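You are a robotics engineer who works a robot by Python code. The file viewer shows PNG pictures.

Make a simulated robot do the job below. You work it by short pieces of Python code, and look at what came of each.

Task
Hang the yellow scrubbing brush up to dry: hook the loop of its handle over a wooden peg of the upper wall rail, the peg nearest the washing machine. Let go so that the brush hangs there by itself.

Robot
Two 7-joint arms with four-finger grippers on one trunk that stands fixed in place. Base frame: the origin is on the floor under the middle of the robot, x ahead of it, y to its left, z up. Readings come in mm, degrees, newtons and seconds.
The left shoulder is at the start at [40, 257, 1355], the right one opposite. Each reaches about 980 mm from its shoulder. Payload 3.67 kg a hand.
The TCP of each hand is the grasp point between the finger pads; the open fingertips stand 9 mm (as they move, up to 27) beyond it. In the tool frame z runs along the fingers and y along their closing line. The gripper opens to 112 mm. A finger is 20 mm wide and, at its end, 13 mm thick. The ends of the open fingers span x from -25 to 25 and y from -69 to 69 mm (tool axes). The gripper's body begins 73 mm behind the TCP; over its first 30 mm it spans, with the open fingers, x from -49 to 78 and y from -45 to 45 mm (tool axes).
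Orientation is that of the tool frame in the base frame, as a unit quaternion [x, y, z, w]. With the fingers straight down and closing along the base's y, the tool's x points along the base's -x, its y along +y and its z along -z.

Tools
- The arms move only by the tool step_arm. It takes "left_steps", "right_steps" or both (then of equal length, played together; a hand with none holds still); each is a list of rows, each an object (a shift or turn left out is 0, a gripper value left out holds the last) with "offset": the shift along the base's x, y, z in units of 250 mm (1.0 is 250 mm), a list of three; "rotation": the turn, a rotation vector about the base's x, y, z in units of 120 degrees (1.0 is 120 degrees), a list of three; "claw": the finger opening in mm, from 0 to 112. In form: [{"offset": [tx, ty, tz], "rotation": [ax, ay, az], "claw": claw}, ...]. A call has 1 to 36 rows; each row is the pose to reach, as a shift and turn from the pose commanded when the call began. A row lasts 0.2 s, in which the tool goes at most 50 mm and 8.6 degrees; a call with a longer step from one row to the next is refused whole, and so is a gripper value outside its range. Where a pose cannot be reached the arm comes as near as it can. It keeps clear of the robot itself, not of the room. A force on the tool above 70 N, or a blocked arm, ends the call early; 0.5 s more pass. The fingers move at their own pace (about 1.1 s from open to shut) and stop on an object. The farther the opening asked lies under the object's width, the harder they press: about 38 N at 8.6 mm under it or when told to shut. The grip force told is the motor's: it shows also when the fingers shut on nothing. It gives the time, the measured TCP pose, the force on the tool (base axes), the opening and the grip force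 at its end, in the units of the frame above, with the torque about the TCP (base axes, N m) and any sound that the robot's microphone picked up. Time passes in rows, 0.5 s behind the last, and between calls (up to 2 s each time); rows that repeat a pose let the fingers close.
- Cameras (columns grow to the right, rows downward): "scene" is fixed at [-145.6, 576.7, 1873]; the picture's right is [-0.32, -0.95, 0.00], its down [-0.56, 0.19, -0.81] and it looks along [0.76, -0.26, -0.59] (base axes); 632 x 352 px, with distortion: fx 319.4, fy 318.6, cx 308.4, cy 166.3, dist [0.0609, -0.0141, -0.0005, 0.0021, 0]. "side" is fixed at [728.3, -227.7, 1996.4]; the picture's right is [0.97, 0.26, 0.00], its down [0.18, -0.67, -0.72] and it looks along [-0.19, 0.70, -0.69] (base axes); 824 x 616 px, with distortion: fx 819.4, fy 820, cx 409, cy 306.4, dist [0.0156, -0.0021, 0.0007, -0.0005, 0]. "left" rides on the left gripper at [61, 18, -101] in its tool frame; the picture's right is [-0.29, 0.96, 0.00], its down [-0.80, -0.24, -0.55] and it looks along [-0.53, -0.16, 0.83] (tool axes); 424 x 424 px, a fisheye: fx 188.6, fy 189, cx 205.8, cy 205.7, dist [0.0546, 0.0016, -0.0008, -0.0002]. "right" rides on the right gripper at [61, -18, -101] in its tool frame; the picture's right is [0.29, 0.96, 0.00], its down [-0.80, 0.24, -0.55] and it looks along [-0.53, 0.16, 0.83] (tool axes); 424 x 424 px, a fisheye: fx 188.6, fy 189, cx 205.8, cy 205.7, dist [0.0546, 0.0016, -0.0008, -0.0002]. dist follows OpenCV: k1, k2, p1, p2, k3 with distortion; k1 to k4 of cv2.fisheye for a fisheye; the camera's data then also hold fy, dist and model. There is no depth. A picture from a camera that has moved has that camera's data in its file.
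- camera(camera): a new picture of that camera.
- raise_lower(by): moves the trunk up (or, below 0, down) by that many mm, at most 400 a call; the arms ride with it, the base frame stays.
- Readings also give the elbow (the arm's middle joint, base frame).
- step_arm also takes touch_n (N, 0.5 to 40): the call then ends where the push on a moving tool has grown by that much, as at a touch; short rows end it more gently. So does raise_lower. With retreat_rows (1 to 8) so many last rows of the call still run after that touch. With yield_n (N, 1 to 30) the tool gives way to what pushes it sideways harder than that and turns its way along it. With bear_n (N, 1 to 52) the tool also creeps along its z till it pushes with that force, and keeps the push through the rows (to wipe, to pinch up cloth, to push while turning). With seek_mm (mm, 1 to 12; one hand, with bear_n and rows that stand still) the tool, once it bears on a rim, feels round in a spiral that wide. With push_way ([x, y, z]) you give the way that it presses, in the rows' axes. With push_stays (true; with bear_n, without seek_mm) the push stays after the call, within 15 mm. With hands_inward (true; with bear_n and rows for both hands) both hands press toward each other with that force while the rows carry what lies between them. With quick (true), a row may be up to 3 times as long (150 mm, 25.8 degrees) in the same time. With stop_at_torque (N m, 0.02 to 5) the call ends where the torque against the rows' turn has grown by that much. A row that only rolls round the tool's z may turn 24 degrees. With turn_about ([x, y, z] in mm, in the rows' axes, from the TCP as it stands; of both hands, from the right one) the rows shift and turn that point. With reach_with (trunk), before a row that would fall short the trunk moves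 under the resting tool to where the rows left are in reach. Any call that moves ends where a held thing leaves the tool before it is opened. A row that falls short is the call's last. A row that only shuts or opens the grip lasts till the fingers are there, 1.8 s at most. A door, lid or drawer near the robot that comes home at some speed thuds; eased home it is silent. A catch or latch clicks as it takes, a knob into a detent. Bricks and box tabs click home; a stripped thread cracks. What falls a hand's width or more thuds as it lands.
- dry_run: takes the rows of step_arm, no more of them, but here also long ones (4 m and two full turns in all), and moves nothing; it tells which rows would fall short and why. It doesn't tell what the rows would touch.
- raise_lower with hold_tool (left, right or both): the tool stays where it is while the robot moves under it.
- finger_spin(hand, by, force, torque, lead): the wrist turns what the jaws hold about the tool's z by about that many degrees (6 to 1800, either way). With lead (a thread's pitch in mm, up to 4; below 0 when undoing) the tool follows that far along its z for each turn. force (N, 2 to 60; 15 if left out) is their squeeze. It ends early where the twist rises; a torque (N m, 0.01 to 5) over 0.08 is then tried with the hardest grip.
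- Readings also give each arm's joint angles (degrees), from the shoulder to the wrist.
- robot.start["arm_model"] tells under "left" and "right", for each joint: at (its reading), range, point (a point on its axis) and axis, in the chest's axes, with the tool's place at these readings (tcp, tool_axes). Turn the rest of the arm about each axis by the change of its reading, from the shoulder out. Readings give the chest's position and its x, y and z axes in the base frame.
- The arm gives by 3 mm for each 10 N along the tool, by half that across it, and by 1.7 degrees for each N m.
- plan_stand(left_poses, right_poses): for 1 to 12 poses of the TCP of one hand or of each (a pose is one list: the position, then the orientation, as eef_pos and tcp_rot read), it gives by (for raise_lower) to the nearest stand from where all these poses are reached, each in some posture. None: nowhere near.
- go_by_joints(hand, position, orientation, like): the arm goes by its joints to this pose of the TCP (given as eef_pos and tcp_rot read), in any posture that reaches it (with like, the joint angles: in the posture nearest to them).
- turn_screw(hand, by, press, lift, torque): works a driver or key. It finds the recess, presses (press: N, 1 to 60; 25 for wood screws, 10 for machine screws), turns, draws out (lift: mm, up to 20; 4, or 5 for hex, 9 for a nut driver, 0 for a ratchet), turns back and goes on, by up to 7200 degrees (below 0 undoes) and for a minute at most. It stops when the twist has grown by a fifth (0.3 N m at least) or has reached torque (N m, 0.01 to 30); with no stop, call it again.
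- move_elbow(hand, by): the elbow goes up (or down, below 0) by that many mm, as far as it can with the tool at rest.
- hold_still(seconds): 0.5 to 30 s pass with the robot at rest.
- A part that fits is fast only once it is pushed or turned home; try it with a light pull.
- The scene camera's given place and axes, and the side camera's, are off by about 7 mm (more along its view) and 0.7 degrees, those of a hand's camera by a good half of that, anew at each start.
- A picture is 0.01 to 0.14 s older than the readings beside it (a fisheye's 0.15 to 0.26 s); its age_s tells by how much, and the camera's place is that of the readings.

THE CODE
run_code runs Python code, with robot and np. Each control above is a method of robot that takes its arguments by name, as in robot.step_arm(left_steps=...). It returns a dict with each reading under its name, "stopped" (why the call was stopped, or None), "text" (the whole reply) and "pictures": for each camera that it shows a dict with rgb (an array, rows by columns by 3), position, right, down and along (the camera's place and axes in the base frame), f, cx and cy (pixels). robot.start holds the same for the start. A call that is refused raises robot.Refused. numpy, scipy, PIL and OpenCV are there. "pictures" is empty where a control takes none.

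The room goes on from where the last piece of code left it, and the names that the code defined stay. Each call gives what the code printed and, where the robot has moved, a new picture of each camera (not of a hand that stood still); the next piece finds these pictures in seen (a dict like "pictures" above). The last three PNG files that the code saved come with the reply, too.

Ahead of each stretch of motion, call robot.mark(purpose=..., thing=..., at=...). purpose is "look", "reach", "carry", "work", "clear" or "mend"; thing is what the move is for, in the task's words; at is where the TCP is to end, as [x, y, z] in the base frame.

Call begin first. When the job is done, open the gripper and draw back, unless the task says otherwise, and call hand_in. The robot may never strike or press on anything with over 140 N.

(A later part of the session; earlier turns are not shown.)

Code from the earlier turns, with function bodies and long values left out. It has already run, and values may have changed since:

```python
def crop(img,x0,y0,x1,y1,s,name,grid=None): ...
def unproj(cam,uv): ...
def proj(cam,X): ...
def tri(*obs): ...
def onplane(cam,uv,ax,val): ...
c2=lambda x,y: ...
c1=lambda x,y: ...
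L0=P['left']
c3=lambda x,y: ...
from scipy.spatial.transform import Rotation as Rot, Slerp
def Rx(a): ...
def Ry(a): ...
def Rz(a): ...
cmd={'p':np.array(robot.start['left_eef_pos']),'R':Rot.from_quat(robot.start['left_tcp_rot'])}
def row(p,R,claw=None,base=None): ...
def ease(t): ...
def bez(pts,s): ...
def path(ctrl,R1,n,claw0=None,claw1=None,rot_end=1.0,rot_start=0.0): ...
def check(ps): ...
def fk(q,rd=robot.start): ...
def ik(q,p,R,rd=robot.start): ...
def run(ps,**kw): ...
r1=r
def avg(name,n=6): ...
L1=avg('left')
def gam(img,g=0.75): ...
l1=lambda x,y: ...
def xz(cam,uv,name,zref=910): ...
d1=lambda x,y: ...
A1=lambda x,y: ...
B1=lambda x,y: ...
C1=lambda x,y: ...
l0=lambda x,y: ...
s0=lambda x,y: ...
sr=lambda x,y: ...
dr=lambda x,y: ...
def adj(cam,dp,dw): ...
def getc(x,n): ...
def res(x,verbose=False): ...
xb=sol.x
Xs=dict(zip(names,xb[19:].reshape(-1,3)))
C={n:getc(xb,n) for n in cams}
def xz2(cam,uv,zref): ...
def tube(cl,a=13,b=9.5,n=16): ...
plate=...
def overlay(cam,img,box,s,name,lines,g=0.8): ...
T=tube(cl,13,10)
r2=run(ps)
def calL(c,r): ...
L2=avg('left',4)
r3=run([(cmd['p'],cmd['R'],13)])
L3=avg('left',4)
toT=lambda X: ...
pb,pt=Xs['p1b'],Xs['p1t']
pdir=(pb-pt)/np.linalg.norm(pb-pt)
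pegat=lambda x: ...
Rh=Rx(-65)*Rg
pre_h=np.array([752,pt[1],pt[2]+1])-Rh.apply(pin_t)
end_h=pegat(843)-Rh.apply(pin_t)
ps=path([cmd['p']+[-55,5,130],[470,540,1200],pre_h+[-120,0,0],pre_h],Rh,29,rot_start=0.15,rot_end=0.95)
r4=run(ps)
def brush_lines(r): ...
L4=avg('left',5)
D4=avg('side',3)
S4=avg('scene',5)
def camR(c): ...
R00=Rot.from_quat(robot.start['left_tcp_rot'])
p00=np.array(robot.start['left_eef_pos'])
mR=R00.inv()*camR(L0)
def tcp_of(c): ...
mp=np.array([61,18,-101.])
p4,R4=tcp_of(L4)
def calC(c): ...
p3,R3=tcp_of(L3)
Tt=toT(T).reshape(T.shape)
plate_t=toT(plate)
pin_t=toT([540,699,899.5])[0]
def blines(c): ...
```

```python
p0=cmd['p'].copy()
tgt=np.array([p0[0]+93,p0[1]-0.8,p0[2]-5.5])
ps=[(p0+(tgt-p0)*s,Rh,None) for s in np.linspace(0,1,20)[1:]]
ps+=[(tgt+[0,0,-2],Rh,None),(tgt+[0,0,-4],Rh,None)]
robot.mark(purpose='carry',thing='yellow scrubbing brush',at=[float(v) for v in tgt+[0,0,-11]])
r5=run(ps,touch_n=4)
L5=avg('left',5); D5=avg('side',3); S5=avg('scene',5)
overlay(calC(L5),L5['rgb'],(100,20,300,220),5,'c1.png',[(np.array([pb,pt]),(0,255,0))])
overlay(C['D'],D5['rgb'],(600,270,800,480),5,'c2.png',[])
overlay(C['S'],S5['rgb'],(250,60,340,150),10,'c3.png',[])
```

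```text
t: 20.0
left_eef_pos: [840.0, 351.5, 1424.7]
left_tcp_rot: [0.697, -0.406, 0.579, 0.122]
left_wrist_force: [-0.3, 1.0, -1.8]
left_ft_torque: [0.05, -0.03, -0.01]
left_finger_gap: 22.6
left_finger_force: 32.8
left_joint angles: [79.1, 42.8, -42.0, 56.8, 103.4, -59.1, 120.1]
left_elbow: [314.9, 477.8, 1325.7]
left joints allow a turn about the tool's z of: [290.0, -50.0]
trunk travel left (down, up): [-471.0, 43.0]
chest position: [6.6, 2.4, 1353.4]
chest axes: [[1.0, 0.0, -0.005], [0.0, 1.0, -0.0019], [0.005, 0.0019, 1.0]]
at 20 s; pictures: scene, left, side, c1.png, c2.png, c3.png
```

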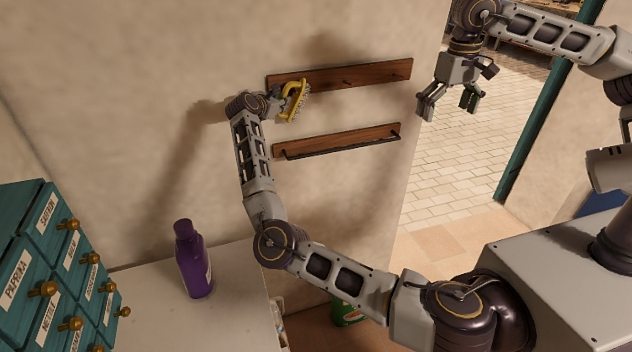

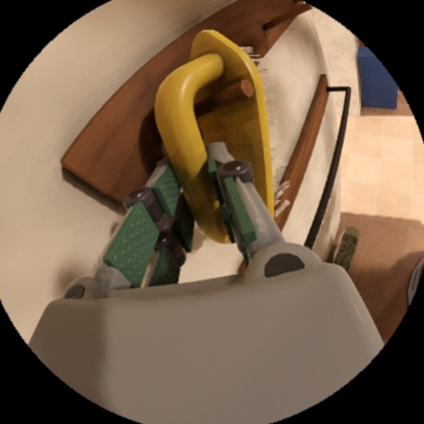

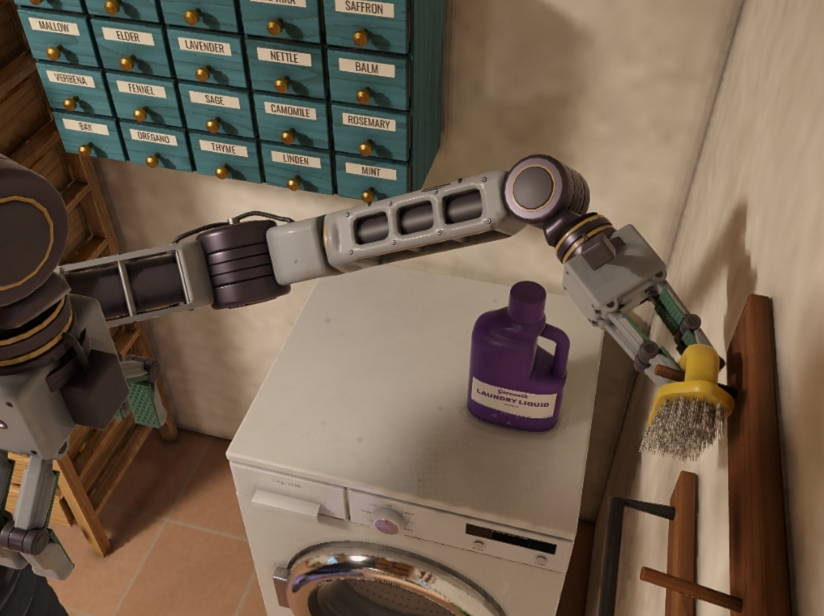

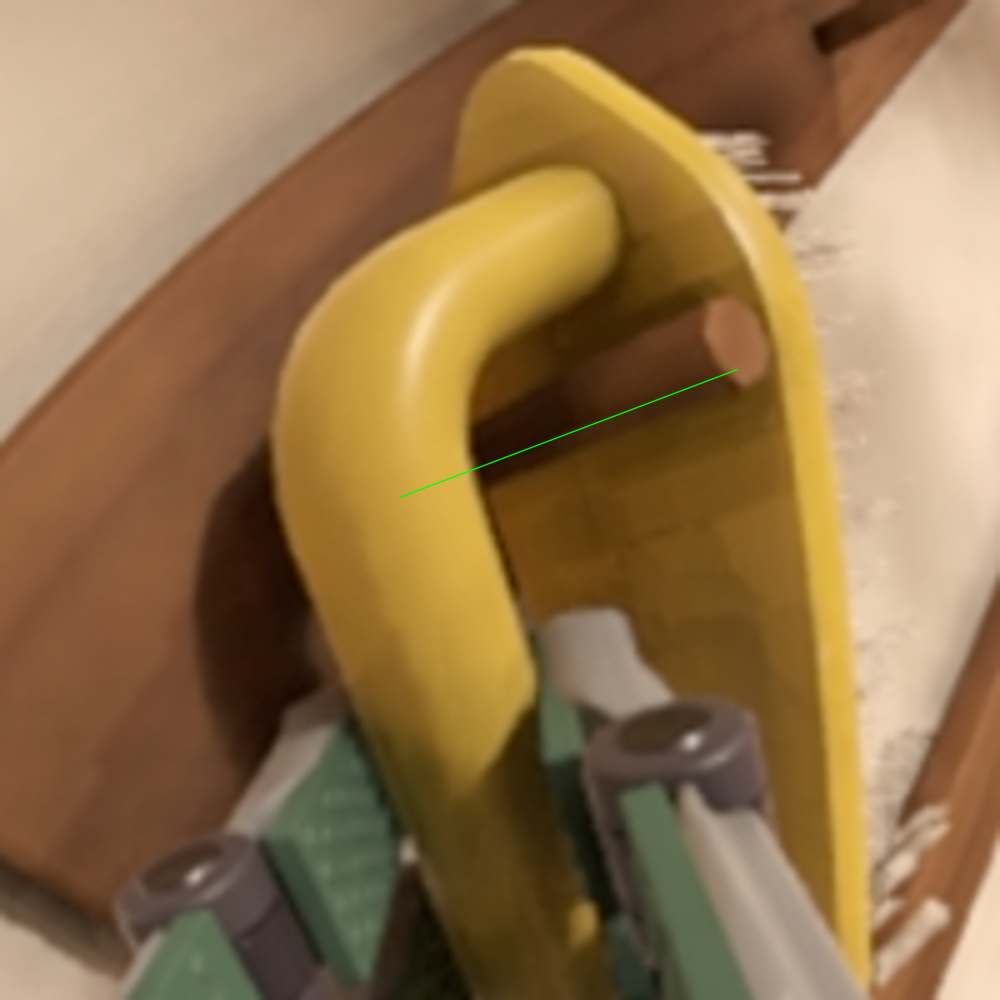

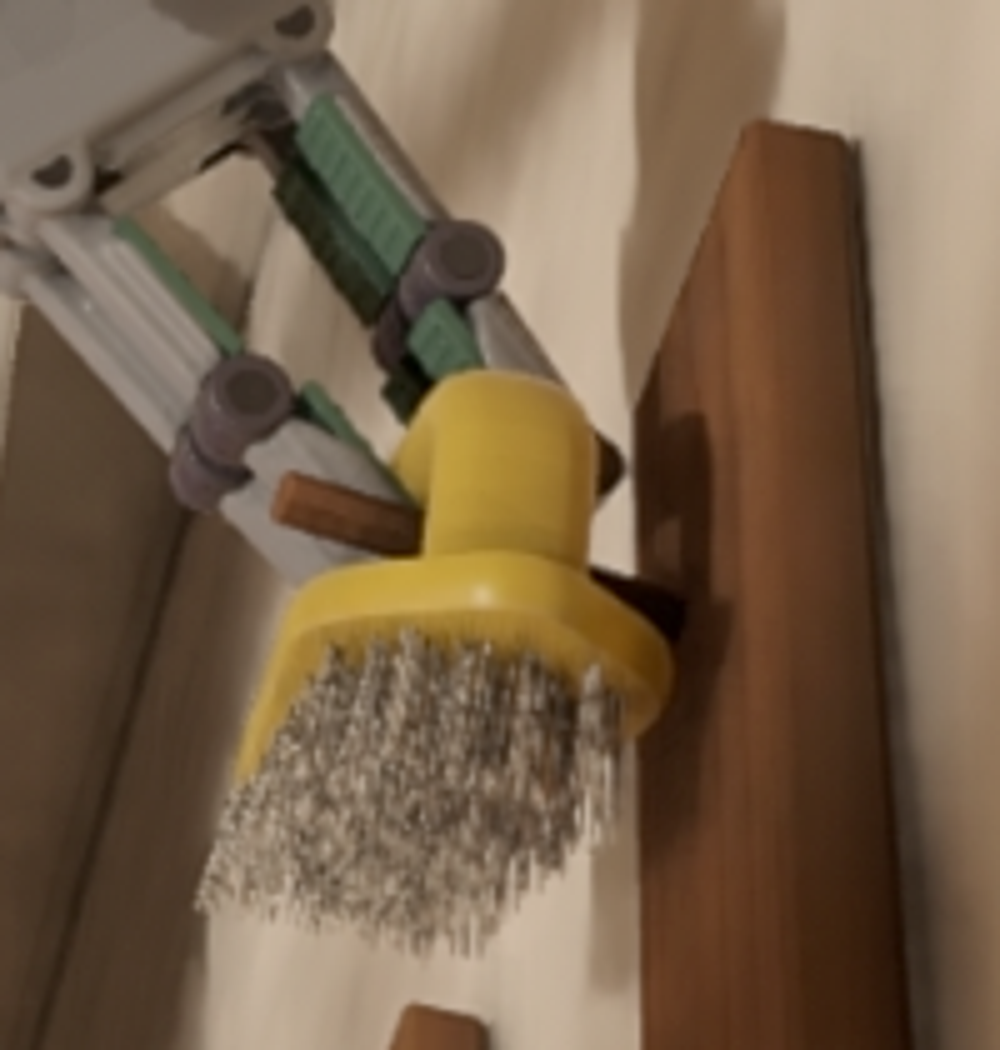

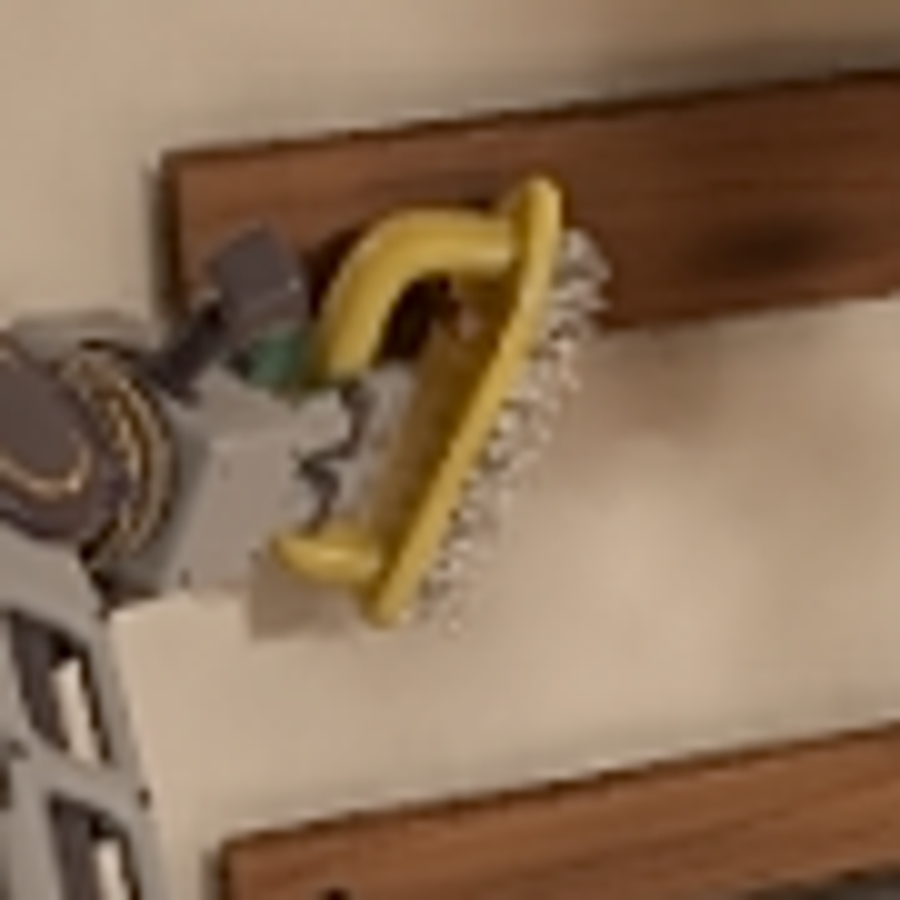

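```python
c5=calC(L5); tip5,e=tri((c5,(100+736/5-.5,20+340/5-.5)),(C['D'],(600+287/5-.5,270+498/5-.5)))
p5,R5=tcp_of(L5)
toB=lambda X,p,R:p3+R3.apply(R.inv().apply(np.array(X,float)-p))
print('peg tip',tip5,e,'in brush coords',toB(tip5,p5,R5).round(1),'at handle',toB(tip5+pdir*36,p5,R5).round(1))
p0=cmd['p'].copy()
ps=[(p0+np.array([0,-min(i*0.5,2),-1.0*i]),Rh,None) for i in range(1,13)]
r6=run(ps,touch_n=2)
L6=avg('left',4); D6=avg('side',3)
overlay(calC(L6),L6['rgb'],(100,20,300,220),5,'c1.png',[])
overlay(C['D'],D6['rgb'],(600,270,800,480),5,'c2.png',[])
```

```text
peg tip [ 809.8  301.3 1459.9] [0.0, 0.0] in brush coords [503.3 688.  903.3] at handle [539.  692.  900.8]
t: 22.4
left_eef_pos: [839.5, 347.9, 1418.0]
left_tcp_rot: [0.696, -0.406, 0.579, 0.123]
left_wrist_force: [0.6, -1.5, -0.3]
left_ft_torque: [-0.04, 0.02, 0.04]
left_finger_gap: 22.6
left_finger_force: 33.3
left_joint angles: [78.2, 43.0, -41.8, 57.5, 103.3, -58.5, 120.2]
left_elbow: [312.7, 478.1, 1319.7]
left joints allow a turn about the tool's z of: [290.0, -50.0]
trunk travel left (down, up): [-473.0, 40.0]
chest position: [6.7, 1.9, 1353.4]
chest axes: [[1.0, -0.0001, -0.0051], [0.0001, 1.0, -0.0016], [0.0051, 0.0016, 1.0]]
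stopped in row 9 (left hand): the force on the tool changed by as much as was asked; the commanded pose now lies on the row's line, as far along as the tool got
at 22 s; pictures: scene, left, side, c1.png, c2.png
```

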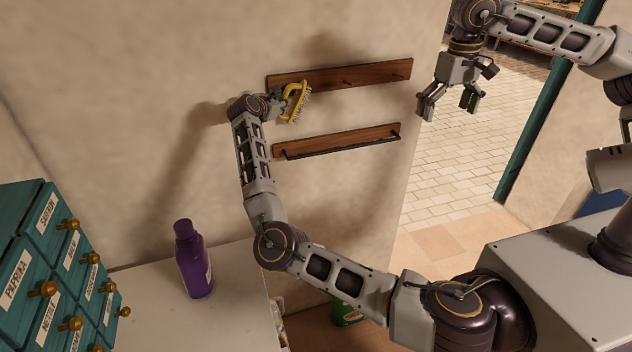

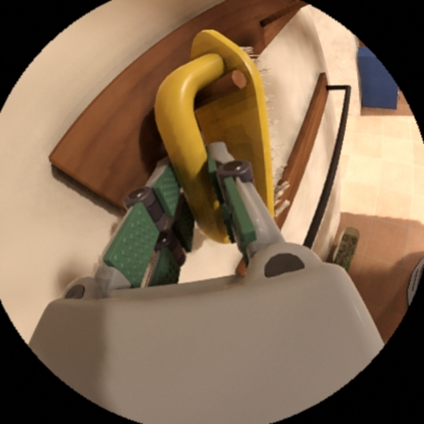

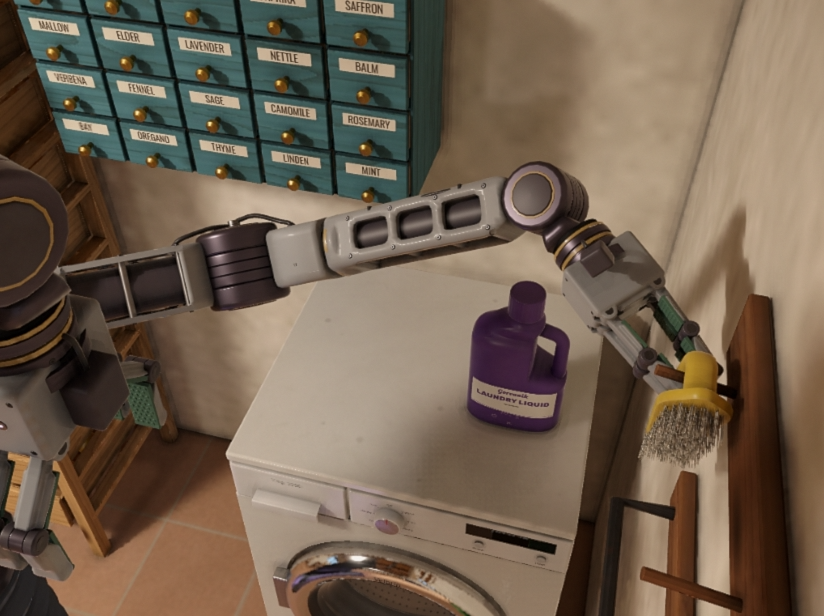

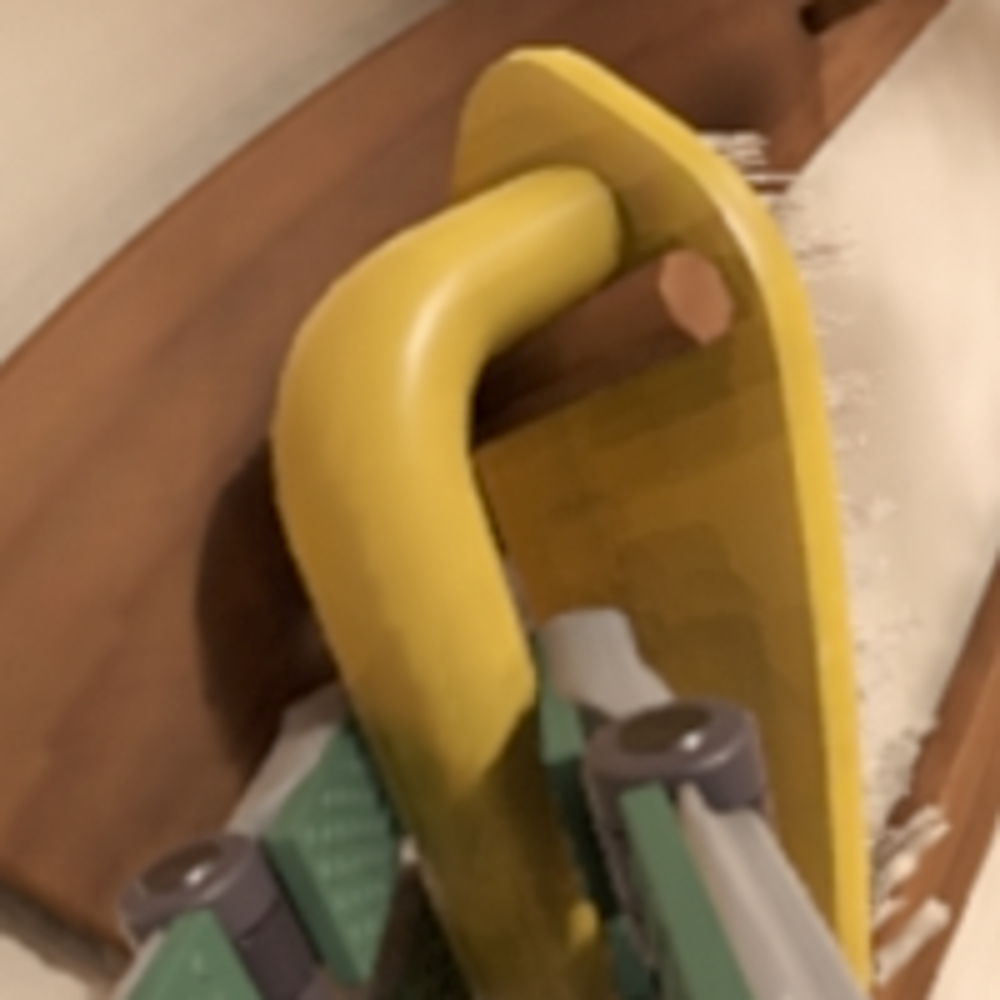

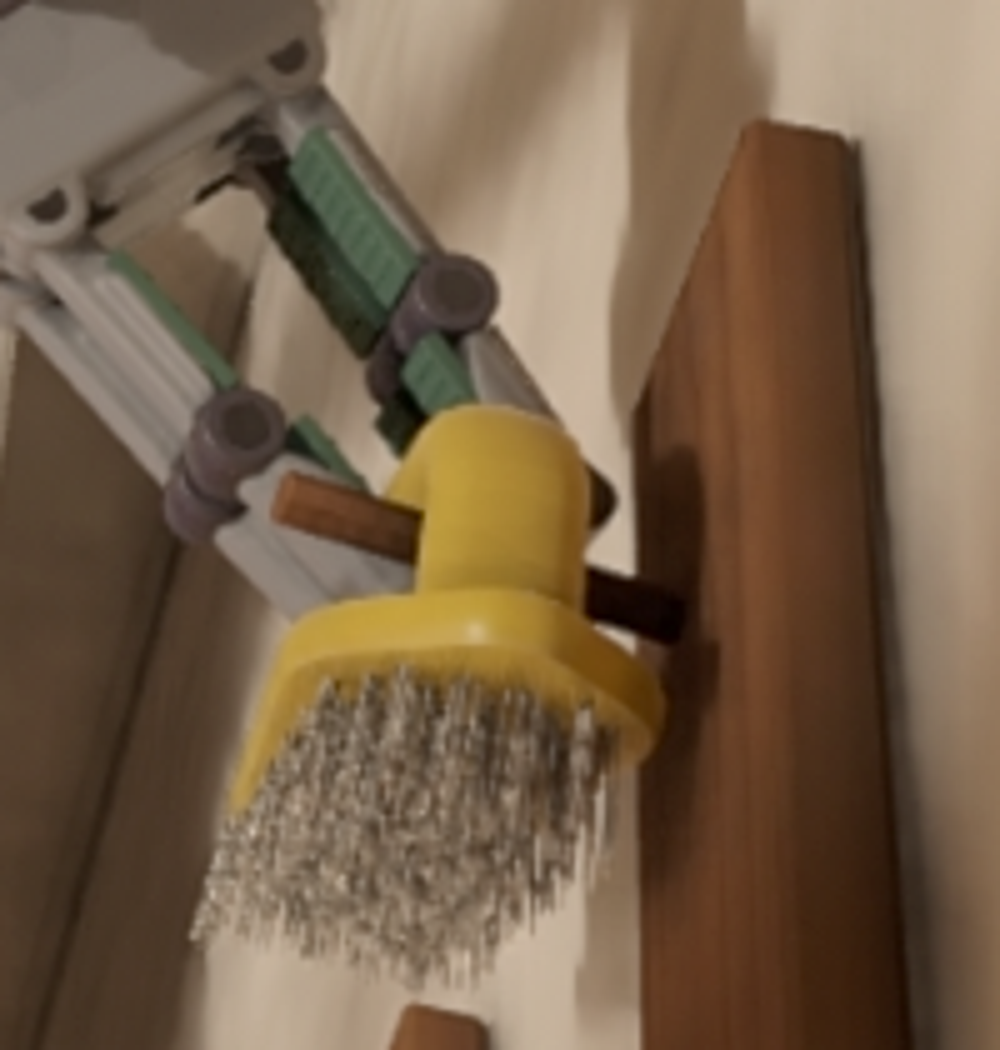

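```python
zh=Rh.apply([0,0,1]); yh=Rh.apply([0,1,0])
cmd['R']=Rh
back=cmd['p']-zh*130+np.array([-20,0,0])
robot.mark(purpose='clear',thing='yellow scrubbing brush',at=[float(v) for v in back])
r7=run([(cmd['p'],Rh,35)])
L7=avg('left',3); D7=avg('side',3); S7=avg('scene',3)
overlay(calC(L7),L7['rgb'],(100,20,320,270),4,'c1.png',[])
overlay(C['D'],D7['rgb'],(600,270,800,480),5,'c2.png',[])
overlay(C['S'],S7['rgb'],(250,60,340,150),10,'c3.png',[])
```

```text
t: 22.9
left_eef_pos: [839.8, 348.2, 1417.9]
left_tcp_rot: [0.697, -0.406, 0.578, 0.123]
left_wrist_force: [0.1, 0.0, 0.2]
left_mean force: [0.27, -0.37, 0.45]
left_ft_torque: [0.02, -0.05, -0.02]
left_finger_gap: 35.3
left_finger_force: 0.0
left_joint angles: [78.3, 42.8, -41.8, 57.3, 103.3, -58.6, 120.2]
left_elbow: [312.9, 479.1, 1322.8]
left joints allow a turn about the tool's z of: [290.0, -50.0]
trunk travel left (down, up): [-473.0, 40.0]
chest position: [6.5, 2.2, 1353.4]
chest axes: [[1.0, 0.0001, -0.005], [-0.0001, 1.0, -0.0018], [0.005, 0.0018, 1.0]]
at 23 s; pictures: scene, left, side, c1.png, c2.png, c3.png
```

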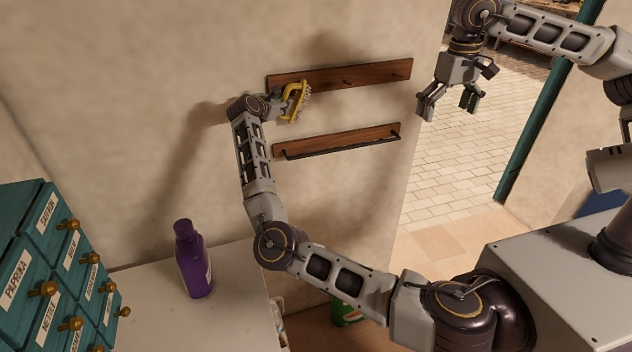

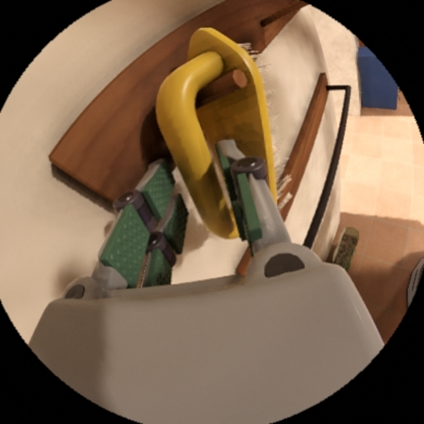

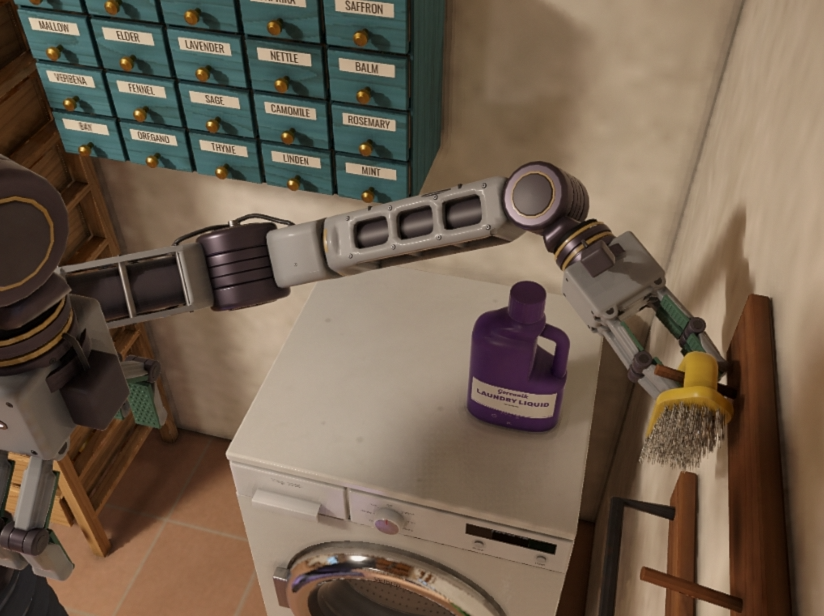

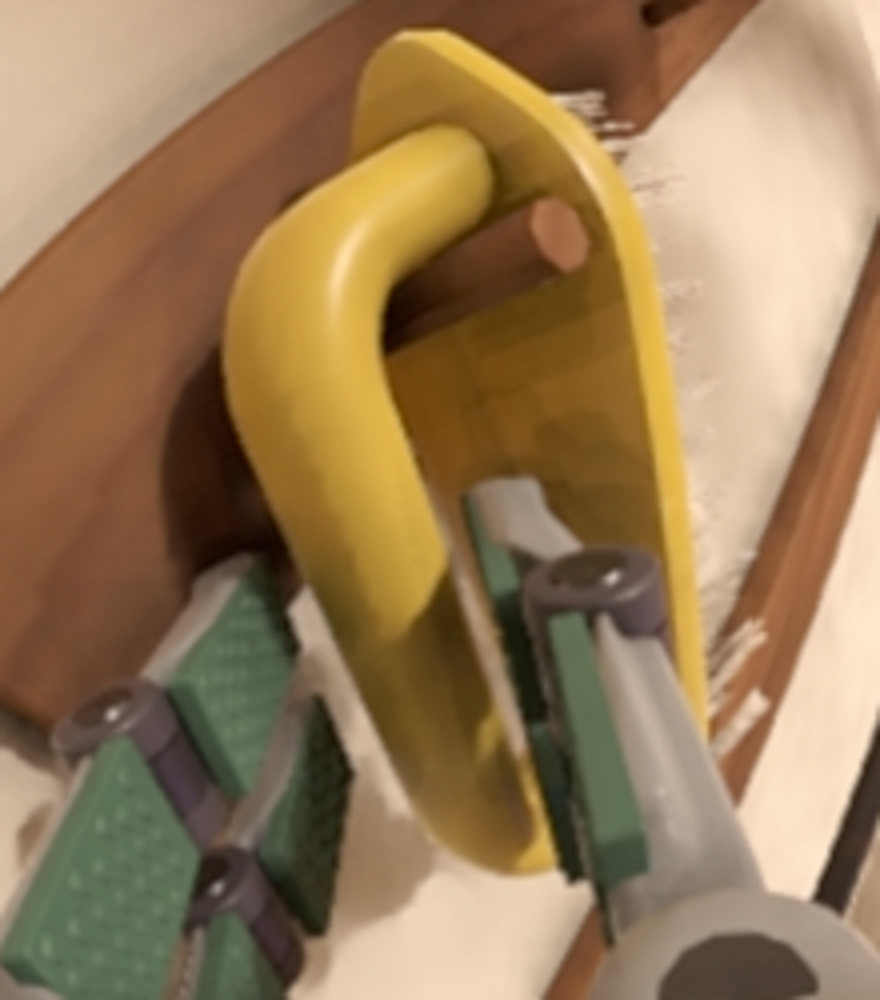

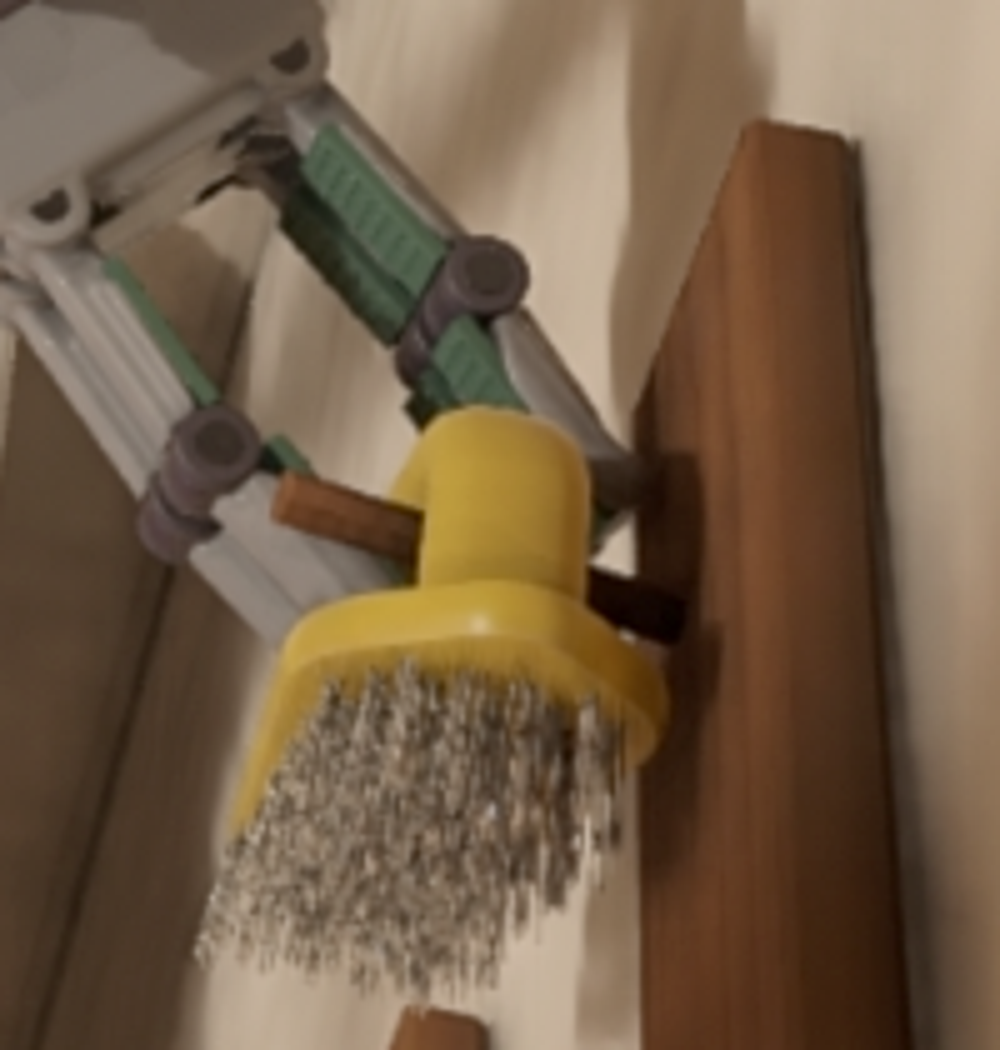

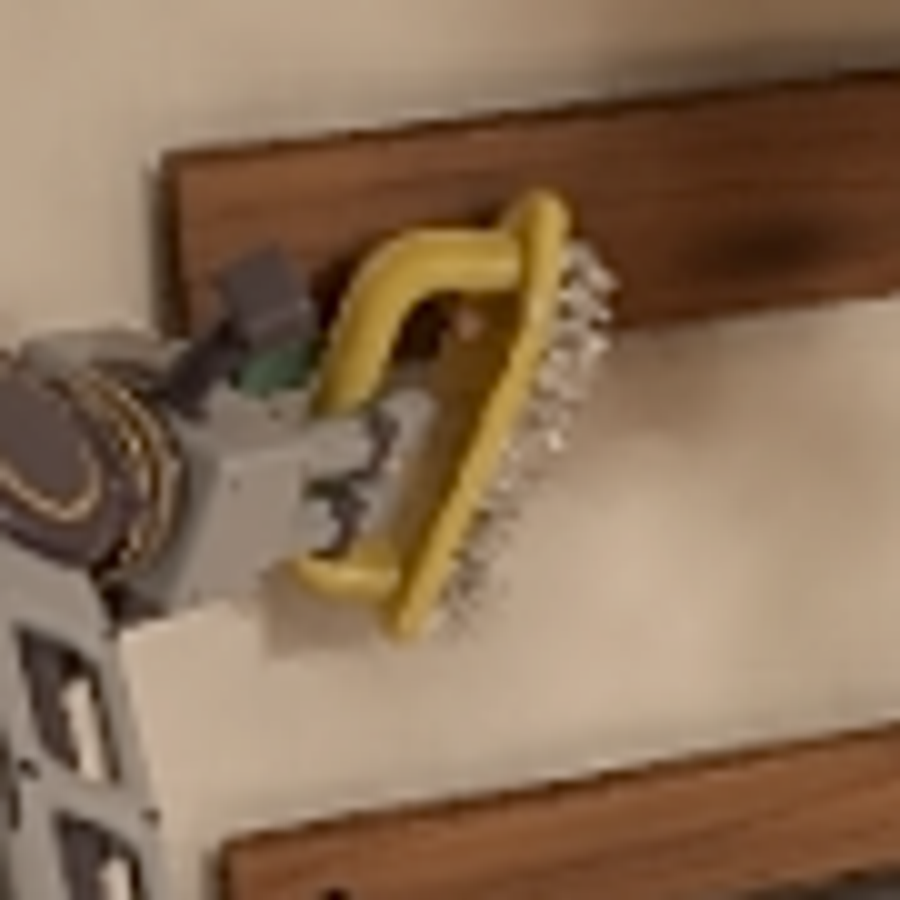

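```python
p0=cmd['p'].copy(); ps=[]
for d in [3,9,18,30,46,66,90,114,135,150,158,160]:
    claw=35 if d<=9 else (40 if d<=30 else min(112,40+(d-30)*0.75))
    p=p0-zh*d+yh*min(2,d*0.4)+np.array([-1,0,0])*max(0,d-46)*0.2
    ps.append((p,Rh,claw))
robot.mark(purpose='clear',thing='yellow scrubbing brush',at=[float(v) for v in ps[-1][0]])
r8=run(ps)
D8=avg('side',3); S8=avg('scene',3); L8=avg('left',3)
overlay(calC(L8),L8['rgb'],(120,60,300,240),5,'c1.png',[])
overlay(C['D'],D8['rgb'],(600,270,800,490),5,'c2.png',[])
overlay(C['S'],S8['rgb'],(250,60,340,150),10,'c3.png',[])
```

```text
t: 26.1
left_eef_pos: [701.2, 449.3, 1464.1]
left_tcp_rot: [0.695, -0.403, 0.582, 0.124]
left_wrist_force: [1.5, -1.0, 0.0]
left_ft_torque: [-0.06, 0.0, 0.0]
left_finger_gap: 112.0
left_finger_force: 0.1
left_joint angles: [67.8, 65.8, -32.2, 78.3, 114.3, -63.5, 124.9]
left_elbow: [197.8, 572.3, 1321.4]
left joints allow a turn about the tool's z of: [300.0, -50.0]
trunk travel left (down, up): [-473.0, 40.0]
chest position: [6.5, 2.9, 1354.8]
chest axes: [[1.0, 0.0, -0.0045], [-0.0001, 1.0, -0.0022], [0.0045, 0.0022, 1.0]]
at 26 s; pictures: scene, left, side, c1.png, c2.png, c3.png
```

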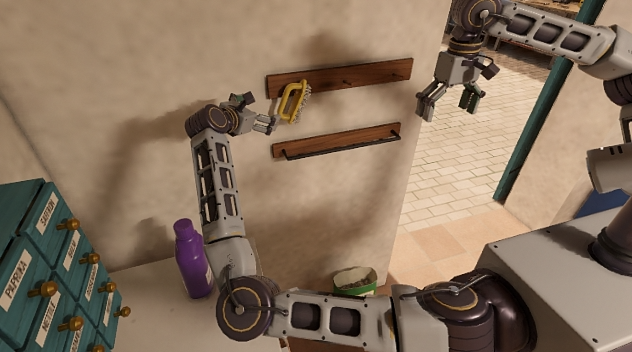

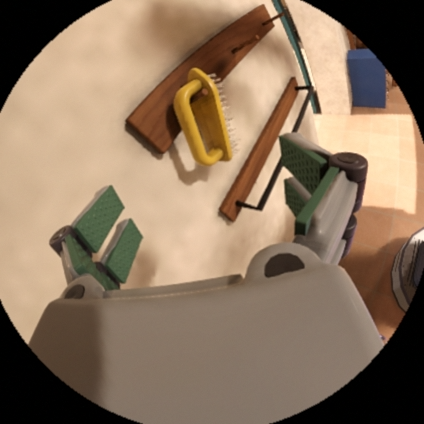

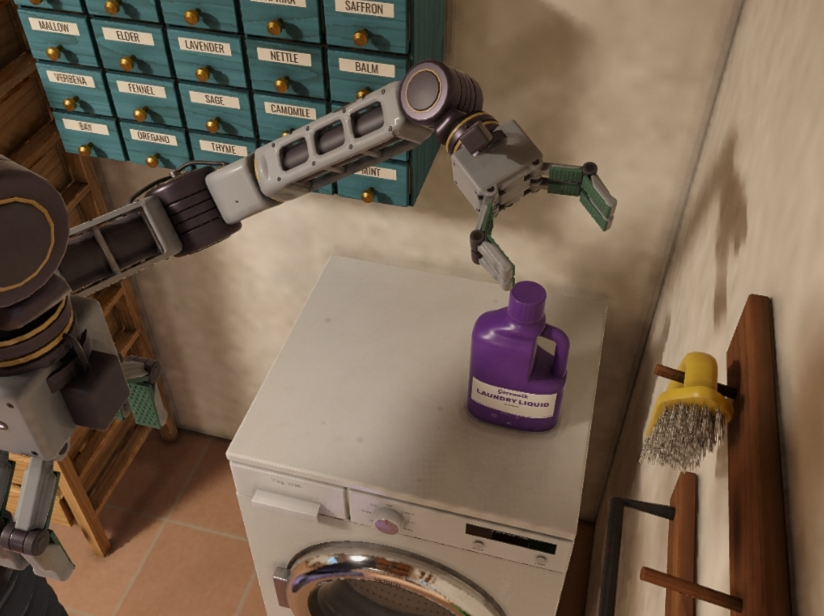

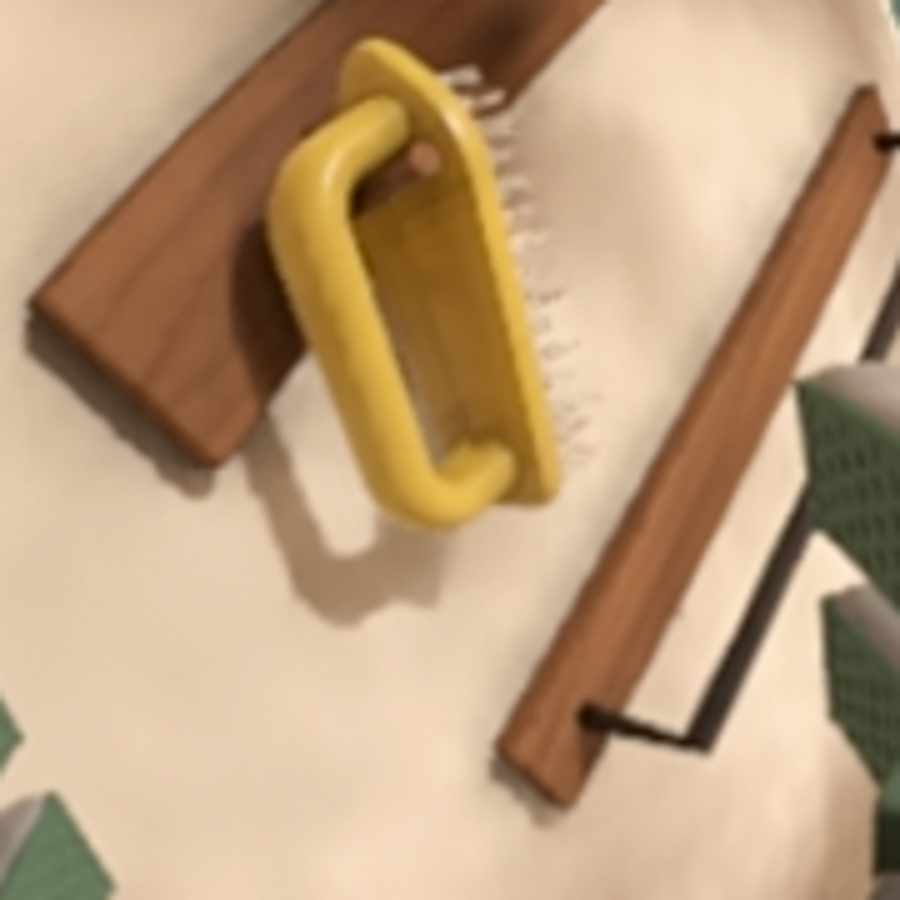

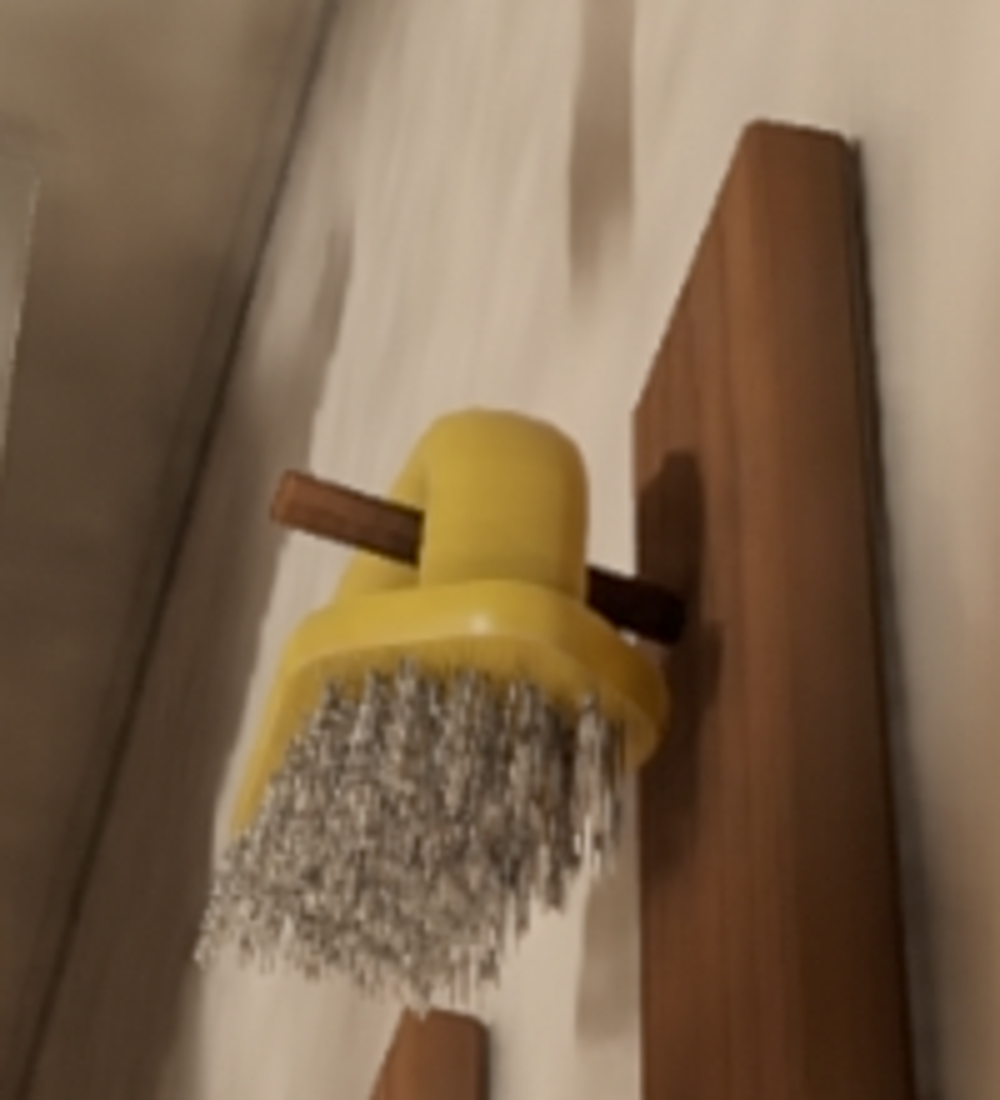

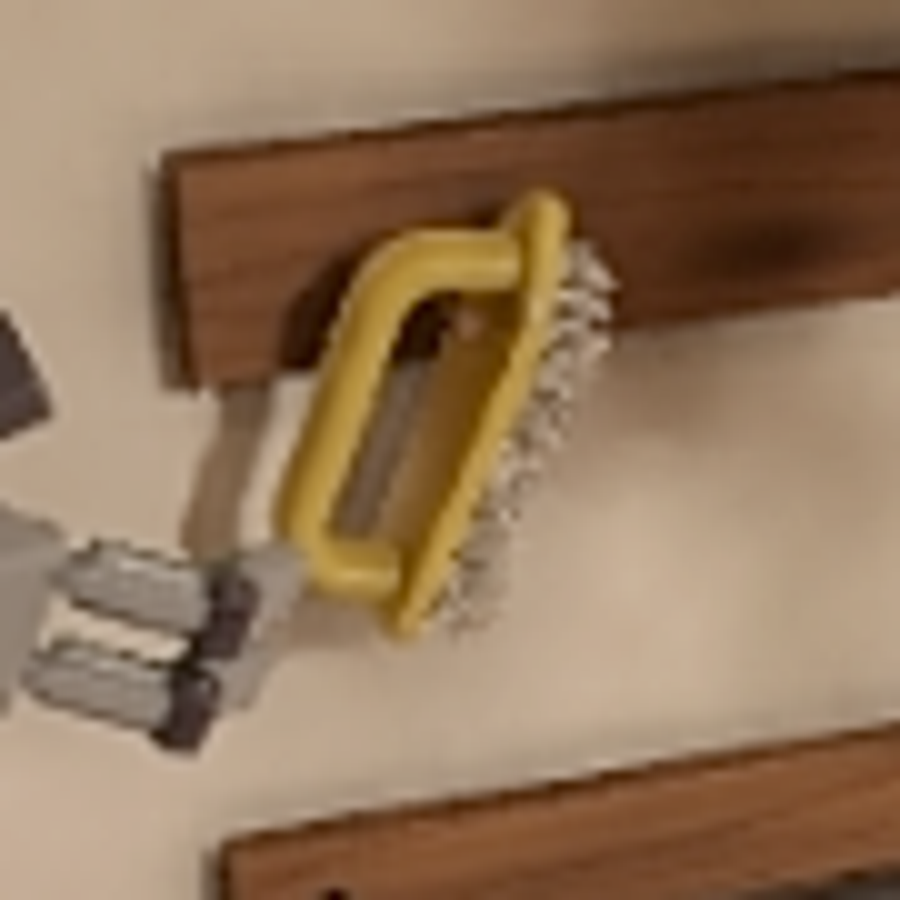

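Request:
hand_in()

```text
Handed in.
```

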